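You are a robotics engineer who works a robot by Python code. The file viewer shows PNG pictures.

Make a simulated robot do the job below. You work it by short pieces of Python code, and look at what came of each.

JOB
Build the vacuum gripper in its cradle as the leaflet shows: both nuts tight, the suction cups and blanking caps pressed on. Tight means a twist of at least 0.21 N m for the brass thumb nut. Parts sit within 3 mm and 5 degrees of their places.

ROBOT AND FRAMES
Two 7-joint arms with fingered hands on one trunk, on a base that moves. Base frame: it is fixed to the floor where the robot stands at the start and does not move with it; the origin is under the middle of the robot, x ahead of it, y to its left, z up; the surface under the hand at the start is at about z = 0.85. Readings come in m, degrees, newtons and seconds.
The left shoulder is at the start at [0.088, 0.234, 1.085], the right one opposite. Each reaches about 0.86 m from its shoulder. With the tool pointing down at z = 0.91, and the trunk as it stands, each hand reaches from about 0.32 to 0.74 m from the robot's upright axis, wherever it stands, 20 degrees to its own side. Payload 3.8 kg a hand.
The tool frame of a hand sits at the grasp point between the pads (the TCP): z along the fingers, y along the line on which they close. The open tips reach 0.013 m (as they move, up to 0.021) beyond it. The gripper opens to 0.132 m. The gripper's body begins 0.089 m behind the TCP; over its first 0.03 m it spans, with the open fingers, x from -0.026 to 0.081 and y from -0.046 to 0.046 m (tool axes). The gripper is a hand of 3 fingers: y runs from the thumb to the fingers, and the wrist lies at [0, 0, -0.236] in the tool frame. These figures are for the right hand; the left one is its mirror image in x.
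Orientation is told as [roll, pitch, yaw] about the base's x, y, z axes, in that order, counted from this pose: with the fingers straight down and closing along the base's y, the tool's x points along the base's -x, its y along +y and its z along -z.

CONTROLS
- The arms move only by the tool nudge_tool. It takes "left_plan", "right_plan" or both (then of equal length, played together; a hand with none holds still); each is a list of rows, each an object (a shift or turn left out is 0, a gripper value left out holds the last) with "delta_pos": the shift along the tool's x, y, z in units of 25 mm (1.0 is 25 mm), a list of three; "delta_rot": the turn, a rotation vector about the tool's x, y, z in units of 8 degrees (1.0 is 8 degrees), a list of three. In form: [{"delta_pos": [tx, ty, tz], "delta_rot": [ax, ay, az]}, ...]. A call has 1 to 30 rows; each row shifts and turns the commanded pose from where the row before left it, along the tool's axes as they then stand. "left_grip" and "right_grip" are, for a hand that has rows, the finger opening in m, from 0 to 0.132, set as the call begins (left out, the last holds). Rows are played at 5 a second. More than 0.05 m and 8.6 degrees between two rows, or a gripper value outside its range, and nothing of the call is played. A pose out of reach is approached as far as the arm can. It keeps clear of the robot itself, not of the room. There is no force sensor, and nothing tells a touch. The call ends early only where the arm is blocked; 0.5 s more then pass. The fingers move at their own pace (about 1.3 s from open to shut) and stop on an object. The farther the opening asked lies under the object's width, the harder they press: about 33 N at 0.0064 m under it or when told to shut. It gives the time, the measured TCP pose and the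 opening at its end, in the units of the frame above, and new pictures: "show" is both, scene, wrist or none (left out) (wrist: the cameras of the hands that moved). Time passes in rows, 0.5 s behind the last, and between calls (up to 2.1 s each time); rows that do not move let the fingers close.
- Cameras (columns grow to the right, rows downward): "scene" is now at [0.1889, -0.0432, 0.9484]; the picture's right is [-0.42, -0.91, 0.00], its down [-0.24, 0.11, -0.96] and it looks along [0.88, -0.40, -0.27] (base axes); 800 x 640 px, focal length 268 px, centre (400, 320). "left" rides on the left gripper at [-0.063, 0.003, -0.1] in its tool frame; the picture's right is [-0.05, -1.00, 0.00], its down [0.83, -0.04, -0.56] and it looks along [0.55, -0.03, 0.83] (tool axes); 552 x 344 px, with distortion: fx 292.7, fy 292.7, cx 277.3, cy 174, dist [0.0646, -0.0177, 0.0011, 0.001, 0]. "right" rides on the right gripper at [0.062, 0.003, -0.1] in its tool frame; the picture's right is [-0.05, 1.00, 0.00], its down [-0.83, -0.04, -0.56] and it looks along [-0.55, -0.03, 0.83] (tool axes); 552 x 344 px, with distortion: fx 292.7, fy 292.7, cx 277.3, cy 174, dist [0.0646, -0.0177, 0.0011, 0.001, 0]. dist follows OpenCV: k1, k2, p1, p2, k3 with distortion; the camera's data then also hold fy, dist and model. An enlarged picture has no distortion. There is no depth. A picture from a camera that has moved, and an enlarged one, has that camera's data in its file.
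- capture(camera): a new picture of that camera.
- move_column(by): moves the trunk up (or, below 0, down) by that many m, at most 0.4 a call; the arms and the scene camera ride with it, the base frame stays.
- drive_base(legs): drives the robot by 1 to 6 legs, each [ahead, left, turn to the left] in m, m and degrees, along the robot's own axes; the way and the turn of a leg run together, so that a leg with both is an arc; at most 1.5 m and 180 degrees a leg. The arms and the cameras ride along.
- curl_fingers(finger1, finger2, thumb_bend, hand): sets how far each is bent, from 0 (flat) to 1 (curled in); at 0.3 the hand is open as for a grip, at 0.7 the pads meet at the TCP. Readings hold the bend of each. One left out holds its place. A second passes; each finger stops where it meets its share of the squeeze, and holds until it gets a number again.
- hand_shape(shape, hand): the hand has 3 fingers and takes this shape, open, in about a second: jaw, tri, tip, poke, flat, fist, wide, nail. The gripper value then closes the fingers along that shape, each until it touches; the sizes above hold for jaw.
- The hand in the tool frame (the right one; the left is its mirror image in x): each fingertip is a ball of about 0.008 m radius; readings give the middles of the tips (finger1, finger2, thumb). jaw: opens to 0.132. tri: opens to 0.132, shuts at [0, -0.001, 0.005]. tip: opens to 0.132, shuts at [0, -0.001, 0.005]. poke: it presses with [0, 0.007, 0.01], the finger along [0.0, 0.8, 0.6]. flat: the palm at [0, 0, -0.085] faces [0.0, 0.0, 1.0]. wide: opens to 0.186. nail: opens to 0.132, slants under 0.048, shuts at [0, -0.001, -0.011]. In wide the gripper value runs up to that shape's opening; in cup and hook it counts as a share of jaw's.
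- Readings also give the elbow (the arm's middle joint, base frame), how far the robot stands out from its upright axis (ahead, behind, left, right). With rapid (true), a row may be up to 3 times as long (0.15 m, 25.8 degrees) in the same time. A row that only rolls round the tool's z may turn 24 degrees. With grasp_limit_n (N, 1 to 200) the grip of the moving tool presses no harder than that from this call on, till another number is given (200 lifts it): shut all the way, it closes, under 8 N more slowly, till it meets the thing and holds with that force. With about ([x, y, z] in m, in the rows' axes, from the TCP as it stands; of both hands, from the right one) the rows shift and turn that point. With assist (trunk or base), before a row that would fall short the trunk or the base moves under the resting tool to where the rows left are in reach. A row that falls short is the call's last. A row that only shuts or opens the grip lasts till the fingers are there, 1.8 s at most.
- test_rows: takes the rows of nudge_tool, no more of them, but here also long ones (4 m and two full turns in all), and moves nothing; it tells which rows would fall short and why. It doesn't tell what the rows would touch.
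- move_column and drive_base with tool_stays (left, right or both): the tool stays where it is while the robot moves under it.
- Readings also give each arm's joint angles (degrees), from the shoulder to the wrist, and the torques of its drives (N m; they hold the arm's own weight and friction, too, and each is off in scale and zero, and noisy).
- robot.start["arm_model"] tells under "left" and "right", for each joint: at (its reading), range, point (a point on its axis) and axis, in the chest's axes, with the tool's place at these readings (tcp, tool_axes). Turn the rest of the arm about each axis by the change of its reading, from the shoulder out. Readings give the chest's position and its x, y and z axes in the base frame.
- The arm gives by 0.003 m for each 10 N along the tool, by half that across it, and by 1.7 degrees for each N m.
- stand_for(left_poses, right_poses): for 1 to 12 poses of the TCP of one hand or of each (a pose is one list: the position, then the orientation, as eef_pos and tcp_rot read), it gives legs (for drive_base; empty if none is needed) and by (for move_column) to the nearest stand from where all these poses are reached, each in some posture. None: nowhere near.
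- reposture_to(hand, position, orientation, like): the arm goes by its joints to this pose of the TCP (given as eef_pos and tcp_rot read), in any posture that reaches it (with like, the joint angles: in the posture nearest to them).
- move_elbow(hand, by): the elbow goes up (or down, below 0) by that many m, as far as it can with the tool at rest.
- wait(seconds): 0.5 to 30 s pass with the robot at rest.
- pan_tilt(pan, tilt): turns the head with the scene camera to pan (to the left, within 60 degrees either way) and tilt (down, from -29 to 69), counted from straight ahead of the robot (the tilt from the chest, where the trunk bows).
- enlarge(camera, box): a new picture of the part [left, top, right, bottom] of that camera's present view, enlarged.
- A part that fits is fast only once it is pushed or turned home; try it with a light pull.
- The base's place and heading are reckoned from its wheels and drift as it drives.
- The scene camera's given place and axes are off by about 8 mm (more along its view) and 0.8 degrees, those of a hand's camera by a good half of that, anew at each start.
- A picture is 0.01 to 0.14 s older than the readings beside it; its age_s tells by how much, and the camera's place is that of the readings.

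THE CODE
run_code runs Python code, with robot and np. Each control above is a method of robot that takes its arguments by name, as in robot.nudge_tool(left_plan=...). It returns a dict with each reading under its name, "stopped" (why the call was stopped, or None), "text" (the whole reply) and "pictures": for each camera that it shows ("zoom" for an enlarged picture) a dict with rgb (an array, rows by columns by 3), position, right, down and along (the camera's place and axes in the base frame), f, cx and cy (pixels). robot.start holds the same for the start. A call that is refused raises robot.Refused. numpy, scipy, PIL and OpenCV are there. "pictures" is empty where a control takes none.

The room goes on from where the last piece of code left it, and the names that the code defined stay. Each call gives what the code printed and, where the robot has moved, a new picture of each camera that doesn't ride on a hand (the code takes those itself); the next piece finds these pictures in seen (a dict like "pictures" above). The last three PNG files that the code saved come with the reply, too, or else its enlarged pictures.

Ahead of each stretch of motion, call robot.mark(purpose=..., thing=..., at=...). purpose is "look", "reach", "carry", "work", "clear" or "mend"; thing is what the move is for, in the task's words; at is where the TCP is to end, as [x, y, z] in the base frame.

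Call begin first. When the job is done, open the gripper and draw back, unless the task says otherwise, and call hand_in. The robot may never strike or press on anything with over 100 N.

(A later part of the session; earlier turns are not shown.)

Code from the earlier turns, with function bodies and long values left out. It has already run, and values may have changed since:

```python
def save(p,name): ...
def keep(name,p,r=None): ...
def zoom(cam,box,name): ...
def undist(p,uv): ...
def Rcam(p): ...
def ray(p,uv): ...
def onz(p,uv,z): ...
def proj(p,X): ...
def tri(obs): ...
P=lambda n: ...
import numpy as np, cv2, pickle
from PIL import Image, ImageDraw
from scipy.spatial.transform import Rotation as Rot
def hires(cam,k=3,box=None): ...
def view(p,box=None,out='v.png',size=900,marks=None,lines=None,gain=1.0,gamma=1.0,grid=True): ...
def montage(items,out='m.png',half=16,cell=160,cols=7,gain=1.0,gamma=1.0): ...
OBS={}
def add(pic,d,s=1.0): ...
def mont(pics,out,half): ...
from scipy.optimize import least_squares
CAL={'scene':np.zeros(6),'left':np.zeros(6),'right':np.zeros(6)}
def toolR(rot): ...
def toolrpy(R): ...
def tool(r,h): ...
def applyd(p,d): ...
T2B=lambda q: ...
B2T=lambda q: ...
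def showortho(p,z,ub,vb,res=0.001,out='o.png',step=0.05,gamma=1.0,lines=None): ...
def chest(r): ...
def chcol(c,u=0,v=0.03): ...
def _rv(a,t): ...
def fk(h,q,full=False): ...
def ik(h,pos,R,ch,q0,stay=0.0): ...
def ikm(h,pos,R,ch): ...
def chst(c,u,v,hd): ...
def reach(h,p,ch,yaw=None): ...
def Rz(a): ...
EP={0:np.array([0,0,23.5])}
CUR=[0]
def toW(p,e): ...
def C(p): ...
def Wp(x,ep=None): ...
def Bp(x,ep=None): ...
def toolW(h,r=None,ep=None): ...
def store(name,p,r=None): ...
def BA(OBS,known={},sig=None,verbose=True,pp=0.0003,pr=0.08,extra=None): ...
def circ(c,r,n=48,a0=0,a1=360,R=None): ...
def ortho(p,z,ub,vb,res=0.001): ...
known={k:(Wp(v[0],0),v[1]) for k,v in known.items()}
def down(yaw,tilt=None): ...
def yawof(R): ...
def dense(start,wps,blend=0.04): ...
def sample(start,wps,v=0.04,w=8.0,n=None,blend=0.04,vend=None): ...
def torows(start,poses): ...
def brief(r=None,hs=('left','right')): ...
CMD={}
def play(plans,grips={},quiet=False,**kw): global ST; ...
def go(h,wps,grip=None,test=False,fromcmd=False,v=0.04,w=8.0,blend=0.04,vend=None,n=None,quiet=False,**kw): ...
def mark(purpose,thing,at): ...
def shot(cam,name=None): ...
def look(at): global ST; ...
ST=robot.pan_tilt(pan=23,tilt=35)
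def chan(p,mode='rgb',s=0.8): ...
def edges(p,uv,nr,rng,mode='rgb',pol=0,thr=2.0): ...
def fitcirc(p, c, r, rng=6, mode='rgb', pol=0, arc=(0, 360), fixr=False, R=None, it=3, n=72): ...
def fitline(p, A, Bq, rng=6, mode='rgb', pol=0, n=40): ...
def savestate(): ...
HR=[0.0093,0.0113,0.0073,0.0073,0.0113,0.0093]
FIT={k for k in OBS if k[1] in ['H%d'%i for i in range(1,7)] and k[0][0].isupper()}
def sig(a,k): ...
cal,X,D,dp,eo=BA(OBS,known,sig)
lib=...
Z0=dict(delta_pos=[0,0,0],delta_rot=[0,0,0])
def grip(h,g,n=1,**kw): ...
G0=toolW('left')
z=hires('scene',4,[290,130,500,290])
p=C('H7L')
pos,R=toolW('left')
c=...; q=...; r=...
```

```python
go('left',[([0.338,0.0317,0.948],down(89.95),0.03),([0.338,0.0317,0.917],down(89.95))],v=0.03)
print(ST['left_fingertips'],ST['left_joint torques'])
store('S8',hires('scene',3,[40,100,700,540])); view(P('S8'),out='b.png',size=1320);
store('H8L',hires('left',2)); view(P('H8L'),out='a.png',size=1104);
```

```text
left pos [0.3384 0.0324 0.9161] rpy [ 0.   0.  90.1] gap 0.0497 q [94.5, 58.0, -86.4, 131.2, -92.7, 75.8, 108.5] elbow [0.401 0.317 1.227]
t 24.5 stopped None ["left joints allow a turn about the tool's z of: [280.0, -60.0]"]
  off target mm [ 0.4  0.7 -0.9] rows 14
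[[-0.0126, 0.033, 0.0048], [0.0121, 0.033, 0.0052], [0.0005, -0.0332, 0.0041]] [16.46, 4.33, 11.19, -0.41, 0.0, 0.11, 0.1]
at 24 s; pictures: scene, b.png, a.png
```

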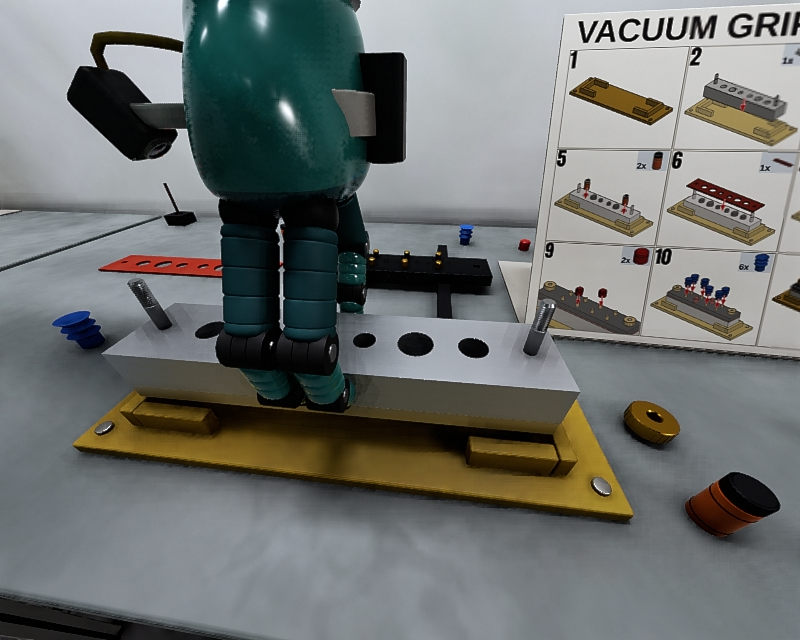

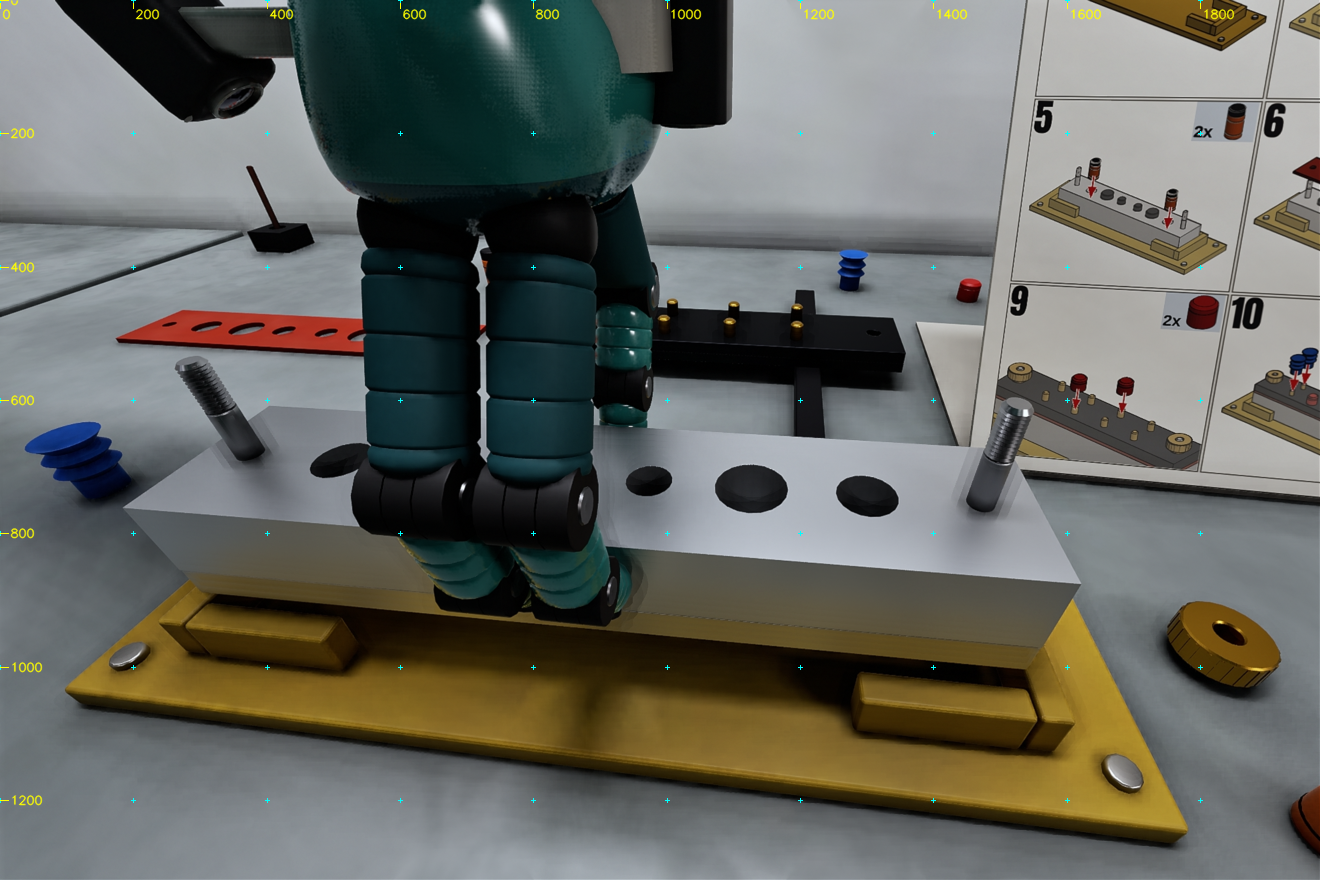

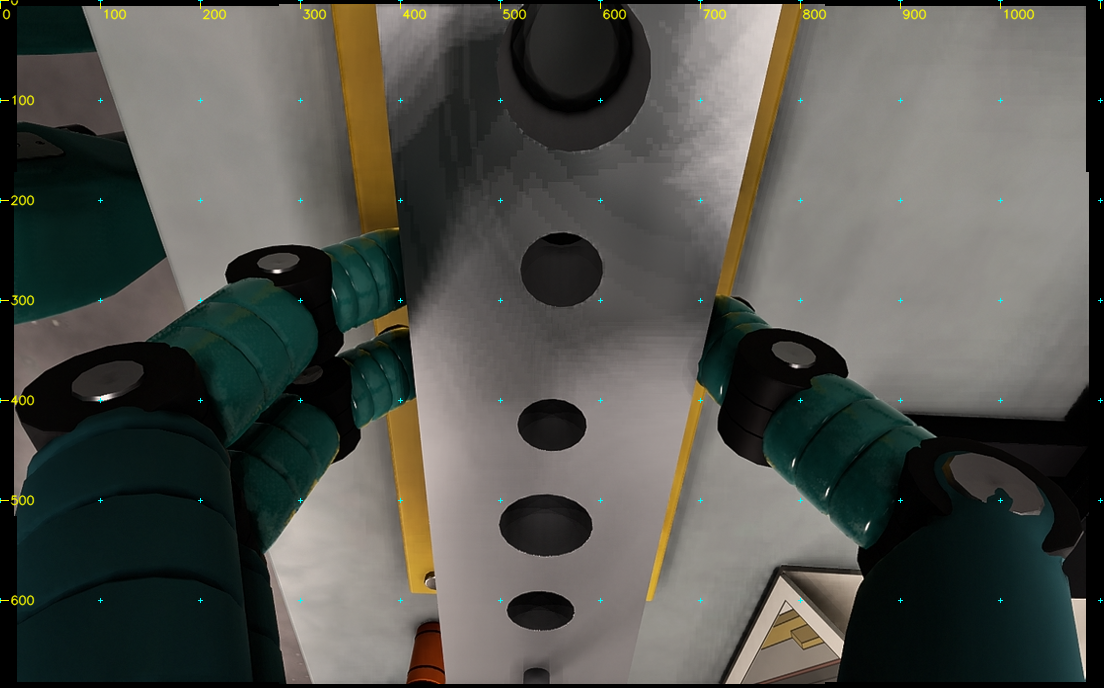

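```python
lib=r'''
def seg(A,Bq,n=25): return np.linspace(A,Bq,n)
def fitmodel(obs,pos,R,free=(0,1,2,3,4,5),rngs=(10,5,3,2.5),verbose=True,prior=None):
    # obs: list of (picture, curve in object axes, mode, polarity)
    pos=np.array(pos,float); R=np.array(R); free=list(free)
    def pose(y):
        x=np.zeros(6); x[free]=y; return pos+x[:3],Rot.from_rotvec(x[3:]).as_matrix()@R
    y=np.zeros(len(free))
    for rng in rngs:
        t,Q=pose(y); T=[]
        for o in obs:
            p,cv=o[:2]; uv=proj(p,t+cv@Q.T); tg=np.gradient(uv,axis=0); nr=np.c_[tg[:,1],-tg[:,0]]; nr/=np.linalg.norm(nr,axis=1)[:,None]
            e,ok=edges(p,uv,nr,rng,o[2] if len(o)>2 else 'rgb',o[3] if len(o)>3 else 0); T.append((p,cv[ok],e[ok],nr[ok]))
        def f(y,sep=False):
            t,Q=pose(y); r=[np.sum((proj(p,t+cv@Q.T).reshape(-1,2)-e)*nr,1) if len(cv) else np.zeros(0) for p,cv,e,nr in T]
            if sep: return r
            if prior is not None: r.append(y/np.array(prior)[free])
            return np.concatenate(r)
        s=least_squares(f,y,loss='cauchy',f_scale=max(0.6,rng/6),x_scale=1e-3); y=s.x
    t,Q=pose(y)
    if verbose:
        sd=np.sqrt(np.diag(np.linalg.pinv(s.jac.T@s.jac)))
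        print('pose',t,'rot',np.degrees(Rot.from_matrix(Q).as_rotvec()).round(2),'res',[round(float(np.median(r)),1) if len(r) else None for r in f(y,True)],'inl',round(float(np.mean(np.abs(f(y))<1)),2))
    return t,Q
def over(p,obs,t,Q,box=None,out='a.png',size=900,**kw):
    L=[proj(p,t+o[1]@Q.T) for o in obs if o[0] is p]
    if box is None:
        A=np.vstack(L); m=0.25*np.ptp(A,axis=0).max()+15; box=[*(A.min(0)-m),*(A.max(0)+m)]
    return view(p,box,out,size,lines=L,**kw)
HY=[0.085,0.05,0.018,-0.018,-0.05,-0.085]; HRR=[0.009,0.011,0.007,0.007,0.011,0.009]
'''
open('lib11.py','w').write(lib); exec(lib)
ps=C('S8'); ph=C('H8L'); a,b=0.028,0.135
obs=[(ps,seg([-a,b-0.003,0],[-a,0.05,0])),(ps,seg([-a,-0.025,0],[-a,-b+0.003,0])),(ps,seg([-a+.003,b,0],[0.005,b,0])),(ps,seg([-a+.003,-b,0],[0.0,-b,0])),(ps,seg([a,-0.02,0],[a,-0.1,0])),(ps,seg([a,0.13,0],[a,0.09,0])),
     (ps,seg([-a,-b,-0.003],[-a,-b,-0.037])),(ps,seg([-a,b,-0.003],[-a,b,-0.027])),(ps,seg([-a,-0.03,-0.04],[-a,-0.13,-0.04])),(ps,seg([-a,0.13,-0.04],[-a,0.06,-0.04]))]
obs+=[(ps,circ([0,HY[i],0],HRR[i],30)) for i in (3,4,5)]
obsh=[(ph,circ([0,HY[i],0],HRR[i],30)) for i in (2,3,4,5)]+[(ph,seg([s*a,0.06,0],[s*a,-0.11,0],40)) for s in (1,-1)]
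pos,R=toolW('left'); t0_=pos+[-0.0013,0,0.008]
t,Q=fitmodel(obs,t0_,np.eye(3),rngs=(14,8,4,2.5)); over(ps,obs,t,Q,[100,400,1800,1250],'a.png',1300)
t2,Q2=fitmodel(obsh,t0_,np.eye(3))
# pocket: walls near and right, as seen in the same picture
for z in (0.877,0.878):
  print(z,'near wall right, outer top edge',fitline(ps,np.array([0.2985,-0.06,z]),np.array([0.2985,-0.1,z]),rng=10))
  print(z,'near wall right, inner top edge',fitline(ps,np.array([0.3075,-0.06,z]),np.array([0.3075,-0.1,z]),rng=10))
  print(z,'near wall left, inner top edge',fitline(ps,np.array([0.3075,0.125,z]),np.array([0.3075,0.16,z]),rng=10))
for k in ['scNL','scNR']:
    c0=X[k].copy(); print(k,fitcirc(ps,c0,0.005,rng=8,mode='yellow',pol=1)[0],fitcirc(C('S5'),c0,0.005,rng=8,mode='yellow',pol=1)[0])
```

```text
pose [0.338  0.0324 0.9231] rot [-0.13 -0.81  0.43] res [-0.1, 0.1, 0.1, 0.1, 0.3, 0.5, -0.2, 0.2, -0.8, -0.9, 0.4, 0.2, 0.4] inl 0.94
pose [0.3372 0.0323 0.9243] rot [-0.14 -0.5   0.4 ] res [1.4, 0.7, 0.4, 0.3, 0.0, -0.1] inl 0.87
0.877 near wall right, outer top edge (array([ 0.2991, -0.06  ,  0.877 ]), array([ 0.2993, -0.1   ,  0.877 ]), 0.025)
0.877 near wall right, inner top edge (array([ 0.3094, -0.06  ,  0.877 ]), array([ 0.3092, -0.1   ,  0.877 ]), 0.041)
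0.877 near wall left, inner top edge (array([0.3096, 0.125 , 0.877 ]), array([0.3097, 0.16  , 0.877 ]), 0.052)
0.878 near wall right, outer top edge (array([ 0.2986, -0.06  ,  0.878 ]), array([ 0.2987, -0.1   ,  0.878 ]), 0.026)
0.878 near wall right, inner top edge (array([ 0.3088, -0.06  ,  0.878 ]), array([ 0.3086, -0.1   ,  0.878 ]), 0.037)
0.878 near wall left, inner top edge (array([0.309, 0.125, 0.878]), array([0.309, 0.16 , 0.878]), 0.051)
scNL [0.2962 0.195  0.8623] [0.296  0.1948 0.8623]
scNR [ 0.2946 -0.1296  0.8631] [ 0.2945 -0.1296  0.8631]
at 24 s; pictures: a.png
```

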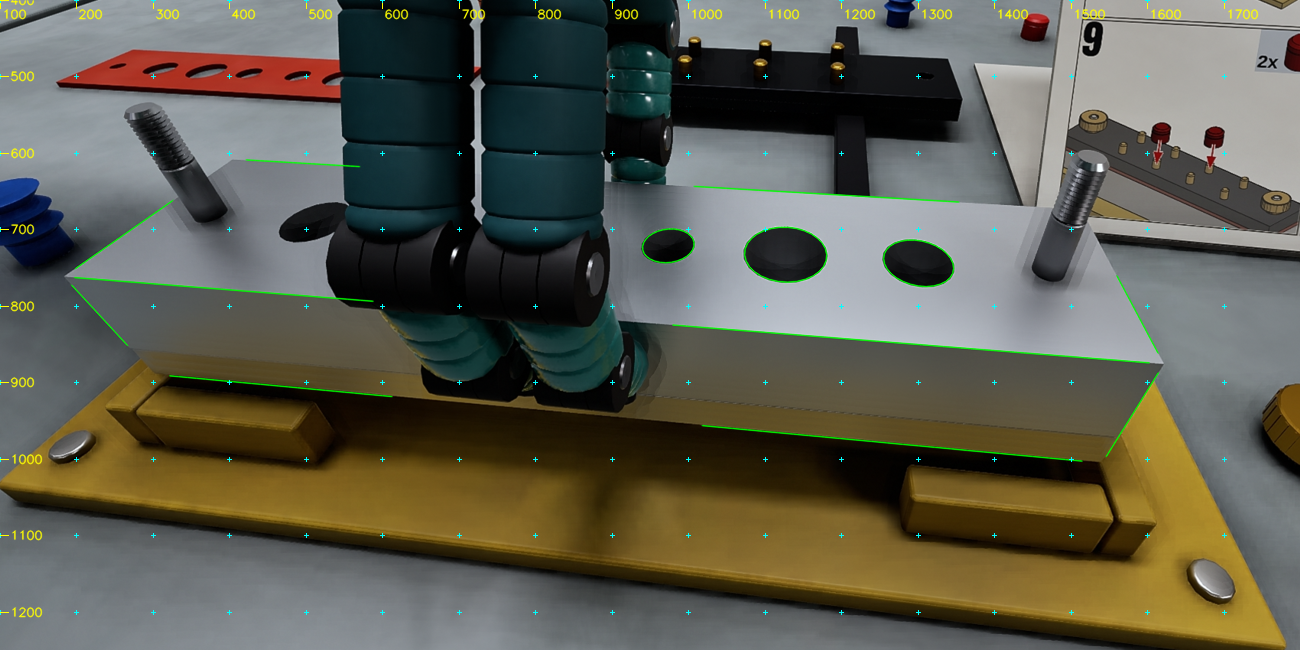

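```python
lib=r'''
def rel(h,d=(0,0,0),yaw=0,rv=None,n=None,fromcmd=False,**kw):
    p,R=CMD[h] if fromcmd else toolW(h)
    Q=Rz(yaw)@R
    if rv is not None: Q=Rot.from_rotvec(np.radians(rv)).as_matrix()@Q
    return go(h,[(p+np.array(d)*1e-3,Q)],n=n,fromcmd=fromcmd,**kw)
'''
open('lib12.py','w').write(lib); exec(lib)
p,R=toolW('left')
go('left',[(p+[-0.0002,-0.0003,-0.003],Rz(-0.5)@R,0),(p+[-0.0002,-0.0003,-0.011],Rz(-0.5)@R)],n=5)
print(ST['left_joint torques'])
store('S9',hires('scene',3,[90,270,620,490])); ps=C('S9')
obs=[(ps,)+o[1:] for o in obs]
t,Q=fitmodel(obs[:6]+obs[10:],t+toolW('left')[0]-p,Rz(-0.5)@Q); over(ps,obs,t,Q,[0,0,1590,660],'a.png',1300);
```

```text
left pos [0.3384 0.0313 0.905 ] rpy [ 0.1 -0.1 89.6] gap 0.0497 q [93.4, 57.2, -87.2, 130.5, -94.3, 75.3, 108.1] elbow [0.402 0.313 1.222]
t 25.8 stopped None ["left joints allow a turn about the tool's z of: [280.0, -60.0]"]
  off target mm [ 0.1 -0.8 -0.1] rows 5
[16.72, 6.31, 11.28, -0.11, -0.43, 0.34, 0.05]
pose [0.3377 0.0314 0.9123] rot [-0.12 -0.34 -0.12] res [-0.0, -0.1, 0.0, -0.0, 0.0, 0.0, 0.5, 0.4, 0.4] inl 0.97
at 26 s; pictures: scene, a.png
```

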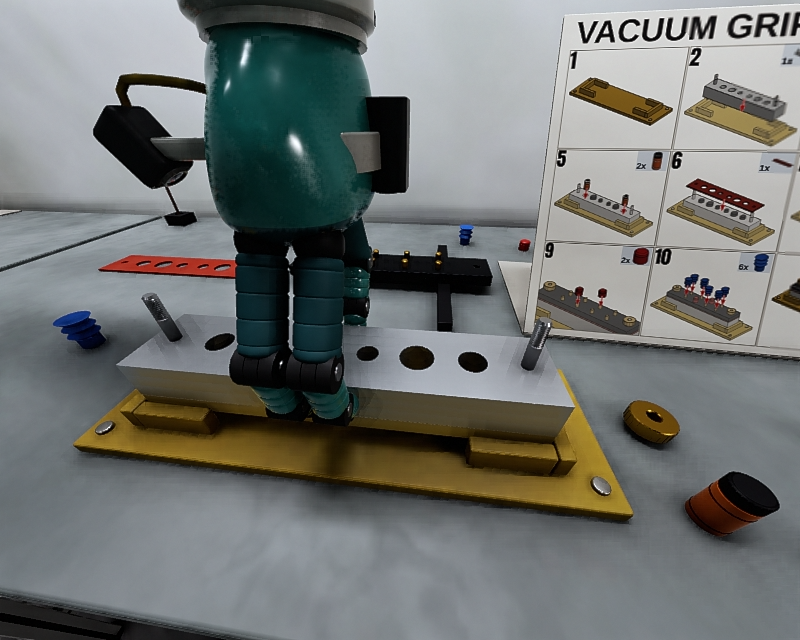

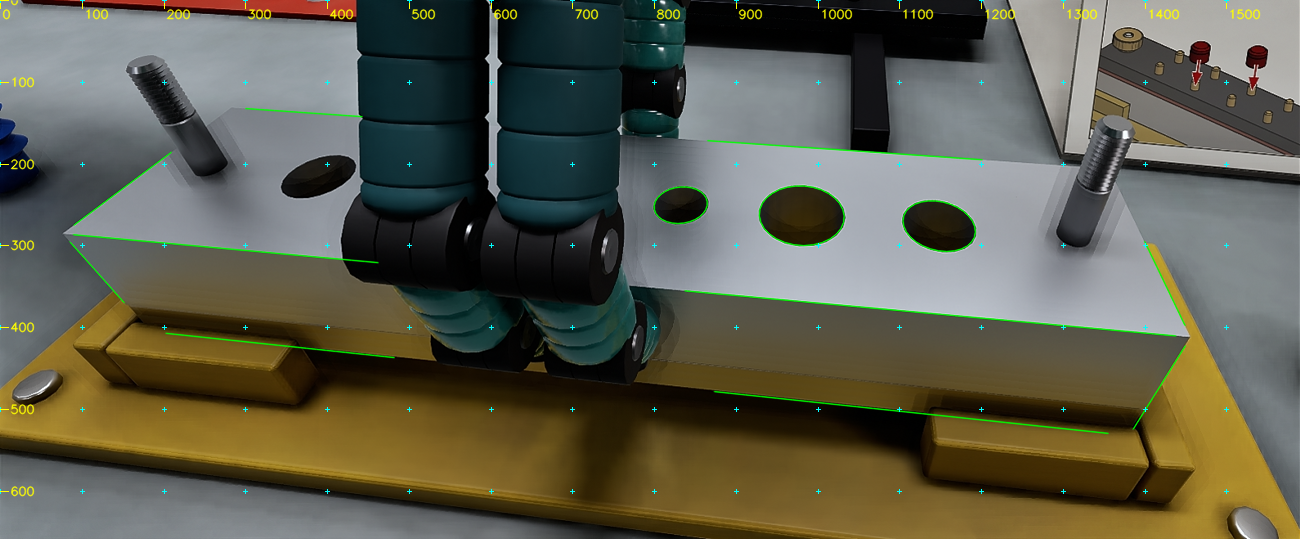

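```python
rel('left',(0,0.3,-13),n=5)
print(ST['left_joint torques'])
store('S10',hires('scene',3,[90,270,620,490])); ps=C('S10')
obs=[(ps,)+o[1:] for o in obs]
t,Q=fitmodel(obs[:6]+obs[10:],t+[0,0,-0.012],Q); over(ps,obs,t,Q,[0,0,1590,660],'a.png',1300);
```

```text
left pos [0.3395 0.0318 0.894 ] rpy [ 0.1  0.  89.6] gap 0.0497 q [92.0, 56.5, -88.0, 130.1, -96.3, 74.7, 108.4] elbow [0.403 0.312 1.213]
t 27.0 stopped None ["left joints allow a turn about the tool's z of: [280.0, -60.0]"]
  off target mm [1.1 0.2 2. ] rows 5
[15.68, 4.38, 9.59, -0.41, -0.53, 0.29, 0.07]
pose [0.3377 0.0314 0.901 ] rot [-0.01 -0.25 -0.1 ] res [-0.1, -0.1, 0.0, -0.0, 0.1, -0.0, 0.5, 0.3, 0.5] inl 0.98
at 27 s; pictures: scene, a.png
```

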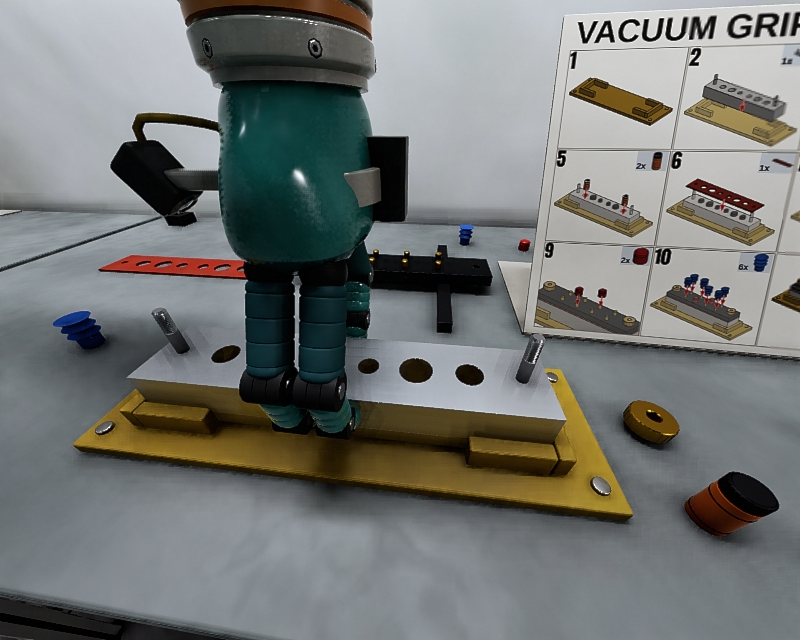

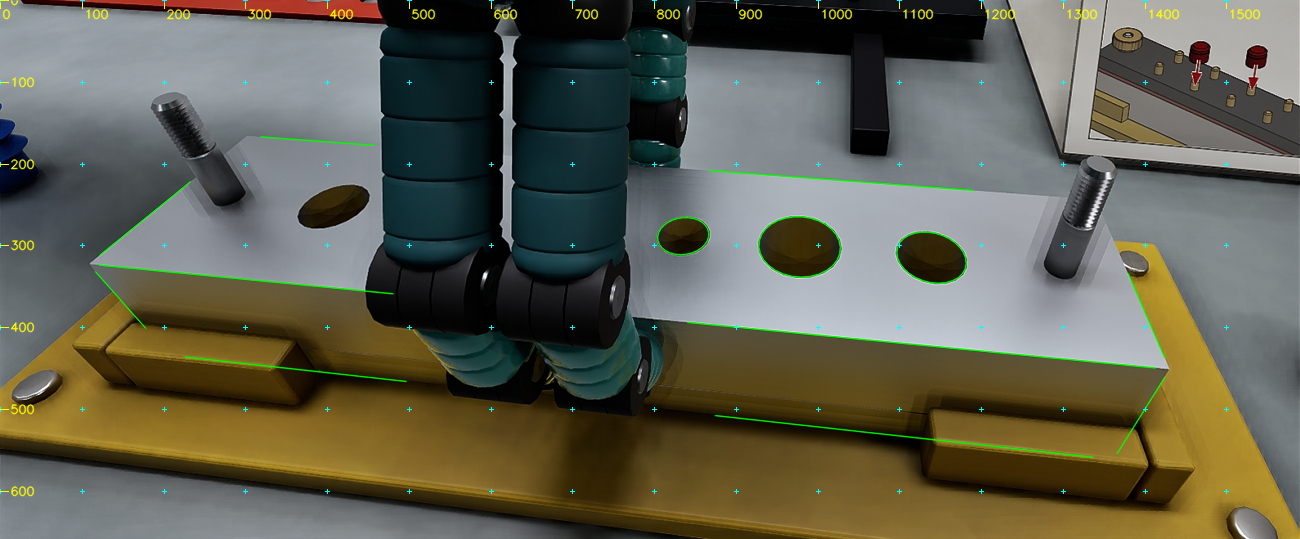

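```python
savestate()
for y in (45,90):
    go('right',[([0.2555,-0.348,0.96],down(y)),([0.2555,-0.348,0.882],down(y)),([0.2555,-0.348,0.96],down(y)),([0.3375,0.0134,0.96],down(90)),([0.3375,0.0134,0.92],down(90))],test=True)
go('left',[([0.3395,0.0318,0.97],down(89.6)),([0.46,0.26,1.02],down(45))],test=True);
def chW():
    cp,cR=chest(ST); return Wp(cp),Rz(EP[CUR[0]][2])@cR
q=ST['right_joint angles']
for pos,R in sample(toolW('right'),[([0.2555,-0.348,0.96],down(60)),([0.2555,-0.348,0.882],down(60)),([0.2555,-0.348,0.96],down(60)),([0.3375,0.0134,0.96],down(90))])[::2]:
    q,e,m,pts=ik('right',pos,R,chW(),q,stay=0.3); print(pos.round(3),q.round(0),round(e,4),pts[3].round(2))
```

```text
23 rows: right hand would fall short: row 14, 15, 16, 17, 18, 19, 20, 21, 22 (row 14: joint 1, 2 at its end (1 is at the shoulder); short by 0.023 m and 2.0 degrees; the last pose is in reach with the trunk moved by -0.1 m; with assist the robot looks for a place from which the rows are in reach)
right fingertips at the last pose, as now bent (base frame): [[0.244, -0.104, 0.917], [0.254, -0.082, 0.917], [0.385, -0.153, 0.918]]
29 rows: right hand would fall short: row 20, 21, 22, 23, 24, 25, 26, 27, 28 (row 20: joint 1, 2 at its end (1 is at the shoulder); short by 0.026 m and 0.0 degrees; the last pose is in reach with the trunk moved by -0.1 m; with assist the robot looks for a place from which the rows are in reach)
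right fingertips at the last pose, as now bent (base frame): [[0.243, -0.104, 0.916], [0.253, -0.082, 0.916], [0.385, -0.153, 0.917]]
11 rows: every row is in reach
left fingertips at the last pose, as now bent (base frame): [[0.524, 0.088, 1.013], [0.502, 0.079, 1.013], [0.537, 0.022, 1.015]]
[ 0.244 -0.47   1.152] [ -1. 132.  18. 102. -48.  85. 108.] 0.0 [-0.06 -0.48  1.39]
[ 0.246 -0.447  1.117] [ -7. 130.  24. 108. -52.  82. 102.] 0.0 [-0.05 -0.49  1.38]
[ 0.249 -0.421  1.074] [-16. 130.  30. 115. -56.  75.  92.] 0.0 [-0.04 -0.49  1.37]
[ 0.251 -0.394  1.032] [-25. 132.  36. 119. -60.  68.  83.] 0.0 [-0.01 -0.49  1.37]
[ 0.254 -0.367  0.99 ] [-35. 135.  41. 123. -65.  61.  74.] 0.0 [ 0.02 -0.49  1.36]
[ 0.255 -0.349  0.937] [-46. 141.  44. 124. -72.  52.  70.] 0.0 [ 0.05 -0.48  1.35]
[ 0.257 -0.342  0.945] [-46. 140.  46. 124. -71.  54.  71.] 0.0 [ 0.05 -0.48  1.35]
[ 0.273 -0.27   0.96 ] [-56. 147.  65. 124. -73.  61.  77.] 0.0001 [ 0.09 -0.47  1.33]
[ 0.291 -0.192  0.96 ] [-66. 147.  79. 127. -79.  60.  80.] 0.0397 [ 0.1  -0.48  1.31]
[ 0.308 -0.115  0.96 ] [-66. 147.  81. 131. -80.  52.  78.] 0.09 [ 0.1  -0.47  1.31]
[ 0.326 -0.037  0.96 ] [-66. 147.  82. 133. -82.  43.  75.] 0.1441 [ 0.1  -0.47  1.31]
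[0.336 0.006 0.96 ] [-66. 147.  83. 134. -83.  39.  73.] 0.1755 [ 0.1  -0.47  1.31]
at 27 s; pictures: scene
```

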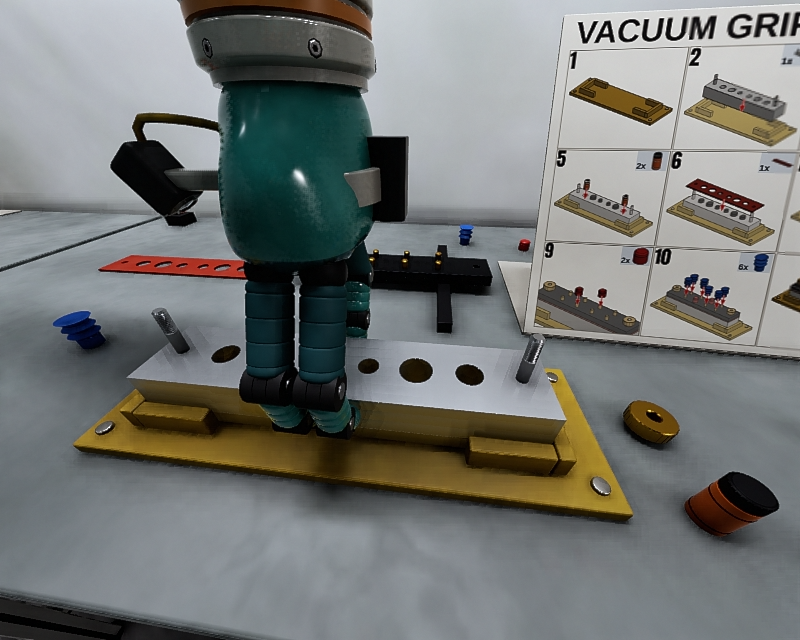

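```python
lib=r'''
LA=np.array([0.4466,-0.1255,0.853]); LB=np.array([0.429,-0.5405,0.853]); LT=np.array([0.5957,-0.1317,1.114])
def dleaf(X_):
    X_=np.atleast_2d(X_); e1=LB-LA; e2=LT-LA; s=np.clip((X_-LA)@e1/(e1@e1),0,1); t=np.clip((X_-LA)@e2/(e2@e2),0,1)
    return np.linalg.norm(X_-(LA+s[:,None]*e1+t[:,None]*e2),axis=1)
def spheres(h,q,ch,gap=0.04):
    x,Rt,pts,axs=fk(h,q,True); cp,cR=ch; x=cR@x+cp; Rt=cR@Rt; pts=pts@cR.T+cp; sx=1 if h=='right' else -1
    S=[(p,0.06) for p in seg(pts[1],pts[3],6)]+[(p,0.05) for p in seg(pts[3],pts[5],8)]
    hs=[([0,0,-0.19],.04),([0,0,-0.15],.04),([0,0,-0.11],.04),([sx*0.07,0,-0.11],.028),([-sx*0.03,0,-0.11],.025)]
    for s in(1,-1): hs+=[([0,s*(gap/2+0.008),0.003],.022),([0,s*(gap*0.3+0.03),-0.04],.025)]
    return S+[(x+Rt@np.array(c),r) for c,r in hs],x,Rt
def clear(h,q,ch,gap=0.04):
    S,x,Rt=spheres(h,q,ch,gap); c=np.array([s[0] for s in S]); r=np.array([s[1] for s in S])
    return float(np.min(dleaf(c)-r)),float(np.min(0.84-c[:,0]-r))
'''
open('lib13.py','w').write(lib); exec(lib)
ch=chW()
for y in (90,135,180):
    q,e,m,pts=ik('right',[0.2555,-0.348,0.97],down(y),ch,[100,80,-85,130,-85,75,20]); print(y,q.round(0),e,m,pts[3])
q1,e,m,pts=ik('right',[0.2555,-0.348,0.98],down(90),ch,[100,80,-85,130,-85,75,20])
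q0=np.array(ST['right_joint angles'])
for s in np.linspace(0,1,9):
    q=q0+(q1-q0)*s; S,x,Rt=spheres('right',q,ch,0.13); print(x.round(3),Rt[:,2].round(2),S[5][0].round(2),clear('right',q,ch,0.13))
q=q1
for pos,R in sample((np.array([0.2555,-0.348,0.98]),down(90)),[([0.2555,-0.348,0.882],down(90),0),([0.2555,-0.348,0.96],down(90)),([0.3375,0.0134,0.96],down(90))])[::2]:
    q,e,m,pts=ik('right',pos,R,ch,q,stay=0.3); print(pos.round(3),q.round(0),round(e,4),pts[3].round(2),clear('right',q,ch))
```

```text
90 [ 92.  88. -82. 132. -83.  78.  48.] 2.0734061581954588e-05 12.403507372442505 [ 0.0368 -0.5433  1.2657]
135 [ 92.  88. -82. 132. -83.  78.   2.] 2.0697022116653058e-05 12.406880821188082 [ 0.0367 -0.5433  1.2656]
180 [ 92.  88. -82. 132. -83.  78. -43.] 2.0654382497764242e-05 12.42123405470258 [ 0.0367 -0.5433  1.2656]
[ 0.245 -0.473  1.162] [ 0. -0. -1.] [-0.05 -0.45  1.42] (0.2778137752093981, 0.5415730713750696)
[ 0.22  -0.501  1.144] [ 0.03  0.01 -1.  ] [-0.09 -0.47  1.39] (0.29656754158240234, 0.5695476073022173)
[ 0.205 -0.511  1.115] [ 0.05  0.05 -1.  ] [-0.1  -0.5   1.36] (0.3031190901393895, 0.5853364864591343)
[ 0.203 -0.504  1.081] [ 0.06  0.09 -0.99] [-0.11 -0.52  1.33] (0.27463963235608363, 0.5882640614418985)
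[ 0.211 -0.484  1.048] [ 0.05  0.12 -0.99] [-0.1  -0.53  1.3 ] (0.23533043732525225, 0.5794437619662726)
[ 0.225 -0.452  1.021] [ 0.03  0.14 -0.99] [-0.08 -0.54  1.28] (0.19667992837265383, 0.549368230092657)
[ 0.239 -0.416  1.001] [ 0.01  0.13 -0.99] [-0.04 -0.55  1.26] (0.1644518710249917, 0.5204656164502861)
[ 0.25  -0.379  0.987] [-0.    0.08 -1.  ] [-0.   -0.55  1.26] (0.14292009803025954, 0.49923250404382014)
[ 0.256 -0.348  0.98 ] [-0.  0. -1.] [ 0.03 -0.54  1.27] (0.13377711117044758, 0.4894939847530235)
[ 0.256 -0.348  0.966] [ 92.  88. -83. 132. -83.  77.  48.] 0.0 [ 0.04 -0.54  1.27] (0.16588745257248422, 0.517488385532848)
[ 0.256 -0.348  0.898] [ 84.  83. -86. 131. -94.  71.  50.] 0.0 [ 0.05 -0.55  1.23] (0.13724505067075765, 0.5174888020979634)
[ 0.257 -0.343  0.944] [ 89.  85. -83. 132. -87.  76.  50.] 0.0 [ 0.05 -0.54  1.25] (0.1542896864053193, 0.5162934386914014)
[ 0.273 -0.27   0.96 ] [ 95.  73. -83. 132. -85.  78.  63.] 0.0 [ 0.12 -0.52  1.26] (0.1504212465190909, 0.49982144218365654)
[ 0.291 -0.192  0.96 ] [101.  58. -85. 128. -85.  77.  75.] 0.0 [ 0.19 -0.47  1.26] (0.13799787156769855, 0.4822016053971413)
[ 0.308 -0.115  0.96 ] [106.  43. -86. 120. -83.  76.  82.] 0.0 [ 0.24 -0.4   1.27] (0.12569843588493676, 0.4645849399670944)
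[ 0.326 -0.037  0.96 ] [110.  29. -87. 109. -80.  75.  85.] 0.0 [ 0.27 -0.32  1.27] (0.13732578432123485, 0.44696661384662495)
[0.336 0.006 0.96 ] [113.  22. -87. 102. -78.  74.  85.] 0.0 [ 0.28 -0.28  1.27] (0.15887091031699035, 0.4372740948195956)
at 27 s; pictures: none, as the robot has not moved
```

```python
mark('clear','grey body',[0.42,0.27,1.0])
grip('left',0.074)
go('left',[([0.339,0.032,0.975],down(90),0.03),([0.42,0.27,1.0],down(90))])
mark('reach','green cartridge',[0.2555,-0.348,0.882])
def repost(h,pos,R,like):
    global ST
    Rb=Rz(EP[CUR[0]][2]).T@R
    ST=robot.reposture_to(hand=h,position=[float(x) for x in Bp(pos)],orientation=[float(x) for x in toolrpy(Rb)],like=[float(x) for x in like]); CMD[h]=(np.array(pos),R); brief(hs=[h]); return ST
ST=robot.hand_shape(shape='tri',hand='right'); print(ST['right_fingertips'],ST['right_finger_gap'])
repost('right',[0.2555,-0.348,0.98],down(90),q1)
store('H11R',hires('right',2)); view(P('H11R'),out='a.png',size=1104);
```

```text
left gap 0.073 tips [[-0.0114, 0.0447, 0.0061], [0.0125, 0.0452, 0.0054], [-0.0001, -0.0453, 0.0038]] bend [0.48, 0.48, 0.48] pos [0.3385 0.0313 0.891 ] rpy [ 0.   0.  89.6] t 28.2
left pos [0.4212 0.2715 1.0008] rpy [-0.1  0.1 89.9] gap 0.0736 q [89.8, 104.5, -80.2, 126.1, -76.8, 79.9, 55.6] elbow [0.231 0.502 1.282]
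t 30.8 stopped None ["left joints allow a turn about the tool's z of: [220.0, -110.0]"]
  off target mm [1.2 1.5 0.8] rows 11
[[0.0118, 0.0743, 0.0053], [-0.0123, 0.0738, 0.005], [-0.0004, -0.0743, 0.004]] 0.1318
right pos [ 0.2558 -0.3486  0.9803] rpy [-0.1 -0.1 89.9] gap 0.1318 q [91.2, 88.1, -78.5, 131.4, -81.1, 79.7, 47.2] elbow [ 0.032 -0.543  1.263]
t 35.4 stopped None []
at 35 s; pictures: scene, a.png
```

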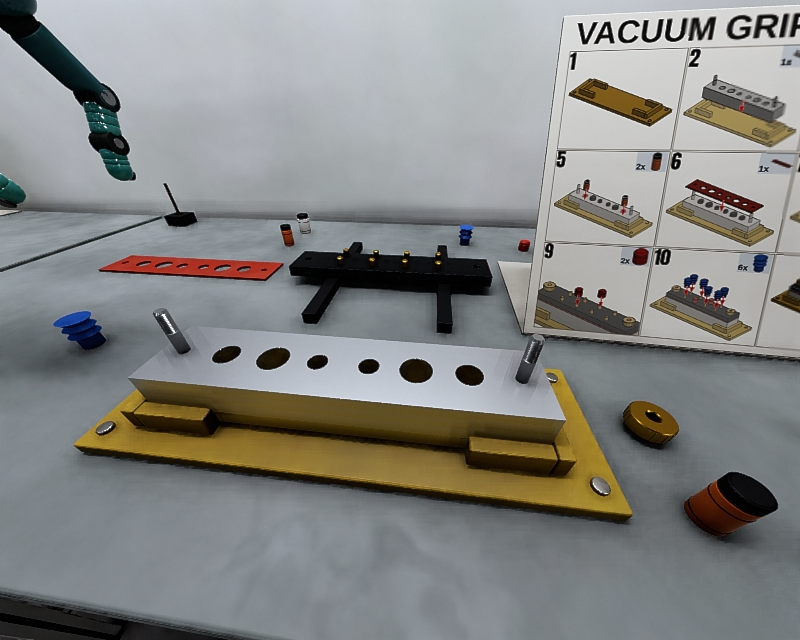

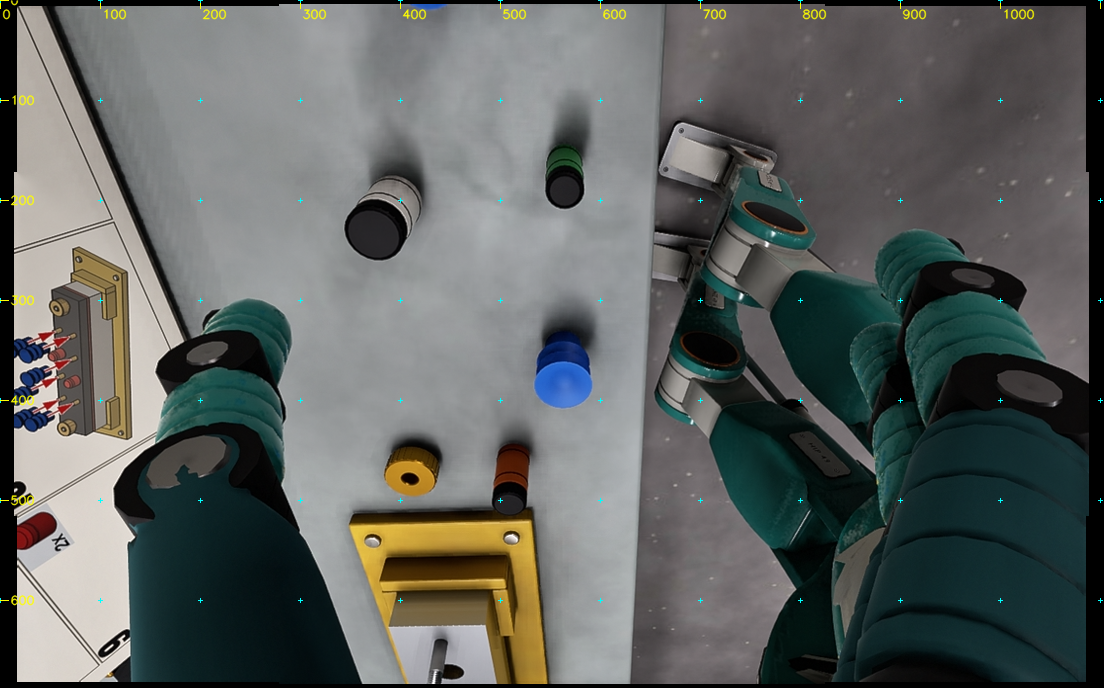

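```python
store('H11Rz',hires('right',5,[165,60,305,290]))
items=[]
for k,r0,mode,arc in [('grR',0.0057,'rgb',(0,360)),('whR',0.0097,'rgb',(0,360)),('orR',0.0077,'rgb',(0,360)),('nutR',0.0045,'rgb',(0,360)),('cu1',0.013,'blue',(0,360))]:
    for pic in ['H11Rz','H4R','H4L','S4','S3','S5']:
        p=C(pic); uv=proj(p,X[k]); H_,W_=p['rgb'].shape[:2]
        if not(20<uv[0]<W_-30 and 20<uv[1]<H_-20): continue
        c,r,q=fitcirc(p,X[k],r0,rng=8,mode=mode); print(k,pic,c,round(r*2000,2),q)
        d=np.ptp(proj(p,circ(c,r)),axis=0).max()
        im=view(p,[uv[0]-d,uv[1]-d,uv[0]+d,uv[1]+d],None,200,lines=[proj(p,circ(c,r))],gamma=0.6,grid=False); items.append(cv2.resize(im,(200,200)))
while len(items)%6: items.append(np.zeros((200,200,3),np.uint8))
Image.fromarray(np.vstack([np.hstack(items[i:i+6]) for i in range(0,len(items),6)])).save('a.png')
```

```text
grR H11Rz [ 0.2556 -0.3498  0.8875] 11.59 (1.14, 0.47)
grR H4R [ 0.2557 -0.3473  0.8875] 11.72 (0.36, 0.69)
grR H4L [ 0.2549 -0.3491  0.8875] 13.31 (0.19, 0.83)
grR S4 [ 0.2554 -0.348   0.8875] 13.23 (0.4, 0.88)
whR H11Rz [ 0.3261 -0.3368  0.887 ] 19.15 (0.87, 0.54)
whR H4R [ 0.3249 -0.3355  0.887 ] 23.37 (0.84, 0.6)
whR H4L [ 0.326 -0.336  0.887] 21.35 (0.18, 0.9)
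whR S4 [ 0.3269 -0.3353  0.887 ] 21.3 (0.37, 0.9)
whR S3 [ 0.3265 -0.3353  0.887 ] 21.39 (0.36, 0.9)
orR H11Rz [ 0.2891 -0.1887  0.887 ] 19.28 (0.94, 0.46)
orR H4L [ 0.2908 -0.187   0.887 ] 20.12 (0.85, 0.6)
orR S4 [ 0.2902 -0.1883  0.887 ] 15.66 (0.75, 0.61)
orR S3 [ 0.2895 -0.1878  0.887 ] 17.12 (0.4, 0.74)
nutR H11Rz [ 0.346  -0.1841  0.8677] 9.76 (0.77, 0.38)
nutR H4R [ 0.3442 -0.1864  0.8677] 9.47 (0.11, 0.9)
nutR H4L [ 0.3449 -0.1865  0.8677] 9.63 (0.12, 0.97)
nutR S4 [ 0.3445 -0.1863  0.8677] 9.81 (0.15, 0.96)
nutR S3 [ 0.3438 -0.1854  0.8677] 8.44 (0.2, 0.94)
nutR S5 [ 0.3438 -0.1854  0.8677] 8.54 (0.2, 0.93)
cu1 H11Rz [ 0.2593 -0.2617  0.8824] 25.53 (0.14, 0.99)
cu1 H4L [ 0.2583 -0.2595  0.8824] 26.0 (0.1, 0.96)
cu1 S4 [ 0.2597 -0.2593  0.8824] 25.93 (0.12, 0.99)
at 35 s; pictures: a.png
```

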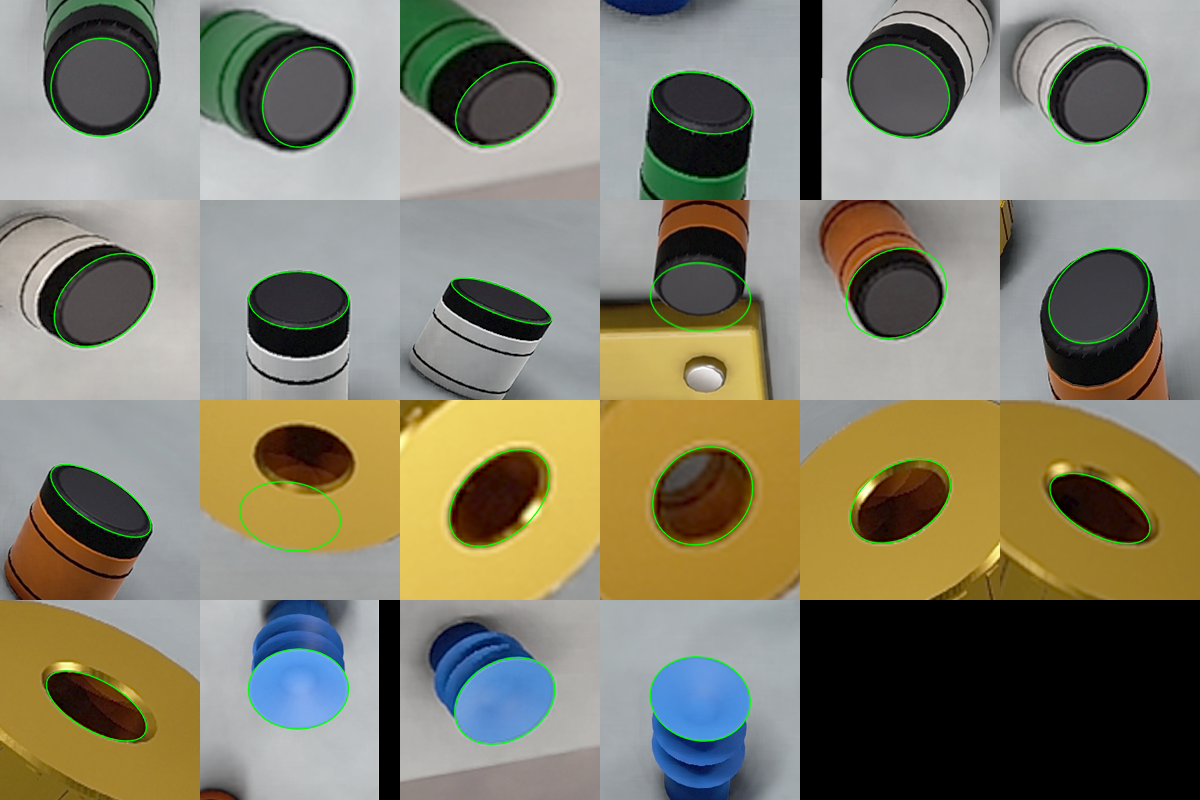

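```python
lib=r'''
def hull(p,t,Q,prof,n=72,step=0.0012,keep=None):
    A=np.vstack([circ([0,0,z],r,n+1)[:-1] for r,z in prof]); uv=proj(p,t+A@Q.T)
    idx=cv2.convexHull(uv.astype(np.float32),returnPoints=False).ravel(); Hh=A[idx]; out=[]
    for a,b in zip(Hh,np.roll(Hh,-1,0)):
        m=max(1,int(np.linalg.norm(b-a)/step)); out+=list(np.linspace(a,b,m+1)[:-1])
    out=np.array(out)
    if keep is None: return [out]
    k=keep(out); 
    if k.all(): return [out]
    s=np.argmin(k); out=np.roll(out,-s,0); k=np.roll(k,-s); runs=np.split(np.arange(len(k)),np.where(np.diff(k.astype(int)))[0]+1)
    return [out[r] for r in runs if k[r[0]] and len(r)>2]
def neararc(p,t,Q,r,z,half=65,n=30,off=0):
    d=Q.T@(p['position']-t); a=np.degrees(np.arctan2(d[1],d[0]))+off
    return circ([0,0,z],r,n,a-half,a+half)
CR={'g':0.00665,'o':0.00865,'w':0.01065}
def cartobs(p,t,Q,r,zmin=-0.03,zmax=1,ring=True):
    # origin: middle of the top
    prof=[(r-0.001,0),(r,-0.001),(r,-0.035),(r-0.001,-0.036)]
    o=[(p,c) for c in hull(p,t,Q,prof,keep=lambda A:(A[:,2]>zmin)&(A[:,2]<zmax))]
    if ring: o.append((p,neararc(p,t,Q,r,-0.008)))
    return o
def thumbs(items,out='a.png',cols=6,cell=200):
    items=[cv2.resize(i,(cell,cell)) for i in items]; cols=min(cols,len(items))
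    while len(items)%cols: items.append(np.zeros((cell,cell,3),np.uint8))
    Image.fromarray(np.vstack([np.hstack(items[i:i+cols]) for i in range(0,len(items),cols)])).save(out)
def thumb(p,obs,t,Q,cell=200,gamma=0.7,m=0.7):
    L=[proj(p,t+o[1]@Q.T) for o in obs if o[0] is p]; A=np.vstack(L); c=(A.min(0)+A.max(0))/2; d=np.ptp(A,axis=0).max()*m
    return view(p,[*(c-d),*(c+d)],None,cell,lines=L,gamma=gamma,grid=False)
def inview(p,x,m=25):
    uv=proj(p,x); H_,W_=p['rgb'].shape[:2]; return m<uv[0]<W_-m and m<uv[1]<H_-m and (np.array(x)-p['position'])@p['along']>0
I3=np.eye(3)
'''
open('lib14.py','w').write(lib); exec(lib)
items=[]
for k,r0 in [('grR',CR['g']),('whR',CR['w']),('orR',CR['o'])]:
    for pic in ['H11Rz','H4R','H4L','S4','S3']:
        p=C(pic)
        if not inview(p,X[k]): continue
        t=X[k].copy(); t[2]=0.887
        if pic=='H11Rz': t[1]-=0.002
        obs=cartobs(p,t,I3,r0); print(k,pic,end=' '); t,Q=fitmodel(obs,t,I3,free=(0,1),rngs=(8,4,2.5)); items.append(thumb(p,obs,t,Q))
        OBS[(pic,k)]=proj(p,t); FIT.add((pic,k))
for k in ['cu1','cu2','cu3']:
    for pic in ['H11Rz','H4R','H4L','S4']:
        p=C(pic)
        if not inview(p,X[k],40): continue
        c,r,q=fitcirc(p,X[k],0.013,rng=8,mode='blue'); print(k,pic,c,round(r*2000,2),q)
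        if q[1]>0.7: OBS[(pic,k)]=proj(p,c); FIT.add((pic,k))
p=C('H11R')
for k,uv in [('scFR',(372.5,541)),('scNR',(511.5,537.5))]:
    c,r,q=fitcirc(p,onz(p,uv,0.862),0.005,rng=4,mode='yellow',pol=1); print(k,c,r,q); OBS[('H11R',k)]=proj(p,c); FIT.add(('H11R',k))
for pic in ['H11Rz','H4R','H4L','S4','S3','S5']:
    p=C(pic); c0=X['nutR']+([0,-0.004,0] if pic=='H11Rz' else 0); obs=[(p,c,'yellow') for c in hull(p,c0,I3,[(0.015,0),(0.016,-0.001),(0.016,-0.009)],keep=lambda A:A[:,2]>-0.008)]
    t,Q=fitmodel(obs,c0,I3,free=(0,1),rngs=(10,5,3)); items.append(thumb(p,obs,t,Q))
thumbs(items)
```

```text
grR H11Rz pose [ 0.2555 -0.3502  0.887 ] rot [0. 0. 0.] res [-0.6, 0.7] inl 0.55
grR H4R pose [ 0.2553 -0.3477  0.887 ] rot [0. 0. 0.] res [-0.3, 0.2] inl 0.89
grR H4L pose [ 0.254 -0.35   0.887] rot [0. 0. 0.] res [-0.3, 0.0] inl 0.96
grR S4 pose [ 0.2559 -0.3496  0.887 ] rot [0. 0. 0.] res [-0.6, 0.2] inl 0.85
whR H11Rz pose [ 0.3257 -0.3372  0.887 ] rot [0. 0. 0.] res [0.1, -0.3] inl 0.88
whR H4R pose [ 0.3265 -0.3342  0.887 ] rot [0. 0. 0.] res [0.2, -0.2] inl 0.85
whR H4L pose [ 0.3256 -0.3365  0.887 ] rot [0. 0. 0.] res [-0.2, 0.1] inl 0.87
whR S4 pose [ 0.3276 -0.3362  0.887 ] rot [0. 0. 0.] res [-0.2, 0.0] inl 0.77
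whR S3 pose [ 0.3269 -0.3367  0.887 ] rot [0. 0. 0.] res [-0.4, -0.2] inl 0.68
orR H11Rz pose [ 0.2892 -0.191   0.887 ] rot [0. 0. 0.] res [-0.1, -0.3] inl 0.85
orR H4L pose [ 0.2884 -0.1879  0.887 ] rot [0. 0. 0.] res [-0.1, 0.1] inl 0.91
orR S4 pose [ 0.2901 -0.188   0.887 ] rot [0. 0. 0.] res [-1.0, 0.4] inl 0.54
orR S3 pose [ 0.2896 -0.1887  0.887 ] rot [0. 0. 0.] res [-0.7, 0.3] inl 0.64
cu1 H11Rz [ 0.2593 -0.2617  0.8824] 25.53 (0.14, 0.99)
cu1 H4L [ 0.2583 -0.2595  0.8824] 26.0 (0.1, 0.96)
cu1 S4 [ 0.2597 -0.2593  0.8824] 25.93 (0.12, 0.99)
cu2 H4R [ 0.2942 -0.4175  0.8831] 25.65 (0.1, 0.94)
cu2 S4 [ 0.2947 -0.4181  0.8831] 25.85 (0.12, 1.0)
cu3 H4R [ 0.3117 -0.4942  0.883 ] 25.67 (0.09, 0.92)
cu3 S4 [ 0.3125 -0.4952  0.883 ] 25.92 (0.17, 1.0)
scFR [ 0.3772 -0.1355  0.862 ] 0.005360377435833354 (0.86, 0.65)
scNR [ 0.2944 -0.1348  0.862 ] 0.0054096338515136665 (0.68, 0.86)
pose [ 0.3446 -0.1937  0.8677] rot [0. 0. 0.] res [0.2] inl 0.66
pose [ 0.3449 -0.1886  0.8677] rot [0. 0. 0.] res [0.7] inl 0.51
pose [ 0.3473 -0.1877  0.8677] rot [0. 0. 0.] res [0.8] inl 0.54
pose [ 0.3425 -0.1876  0.8677] rot [0. 0. 0.] res [0.3] inl 0.48
pose [ 0.3419 -0.1862  0.8677] rot [0. 0. 0.] res [0.2] inl 0.67
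pose [ 0.3421 -0.1862  0.8677] rot [0. 0. 0.] res [0.1] inl 0.73
at 35 s; pictures: a.png
```

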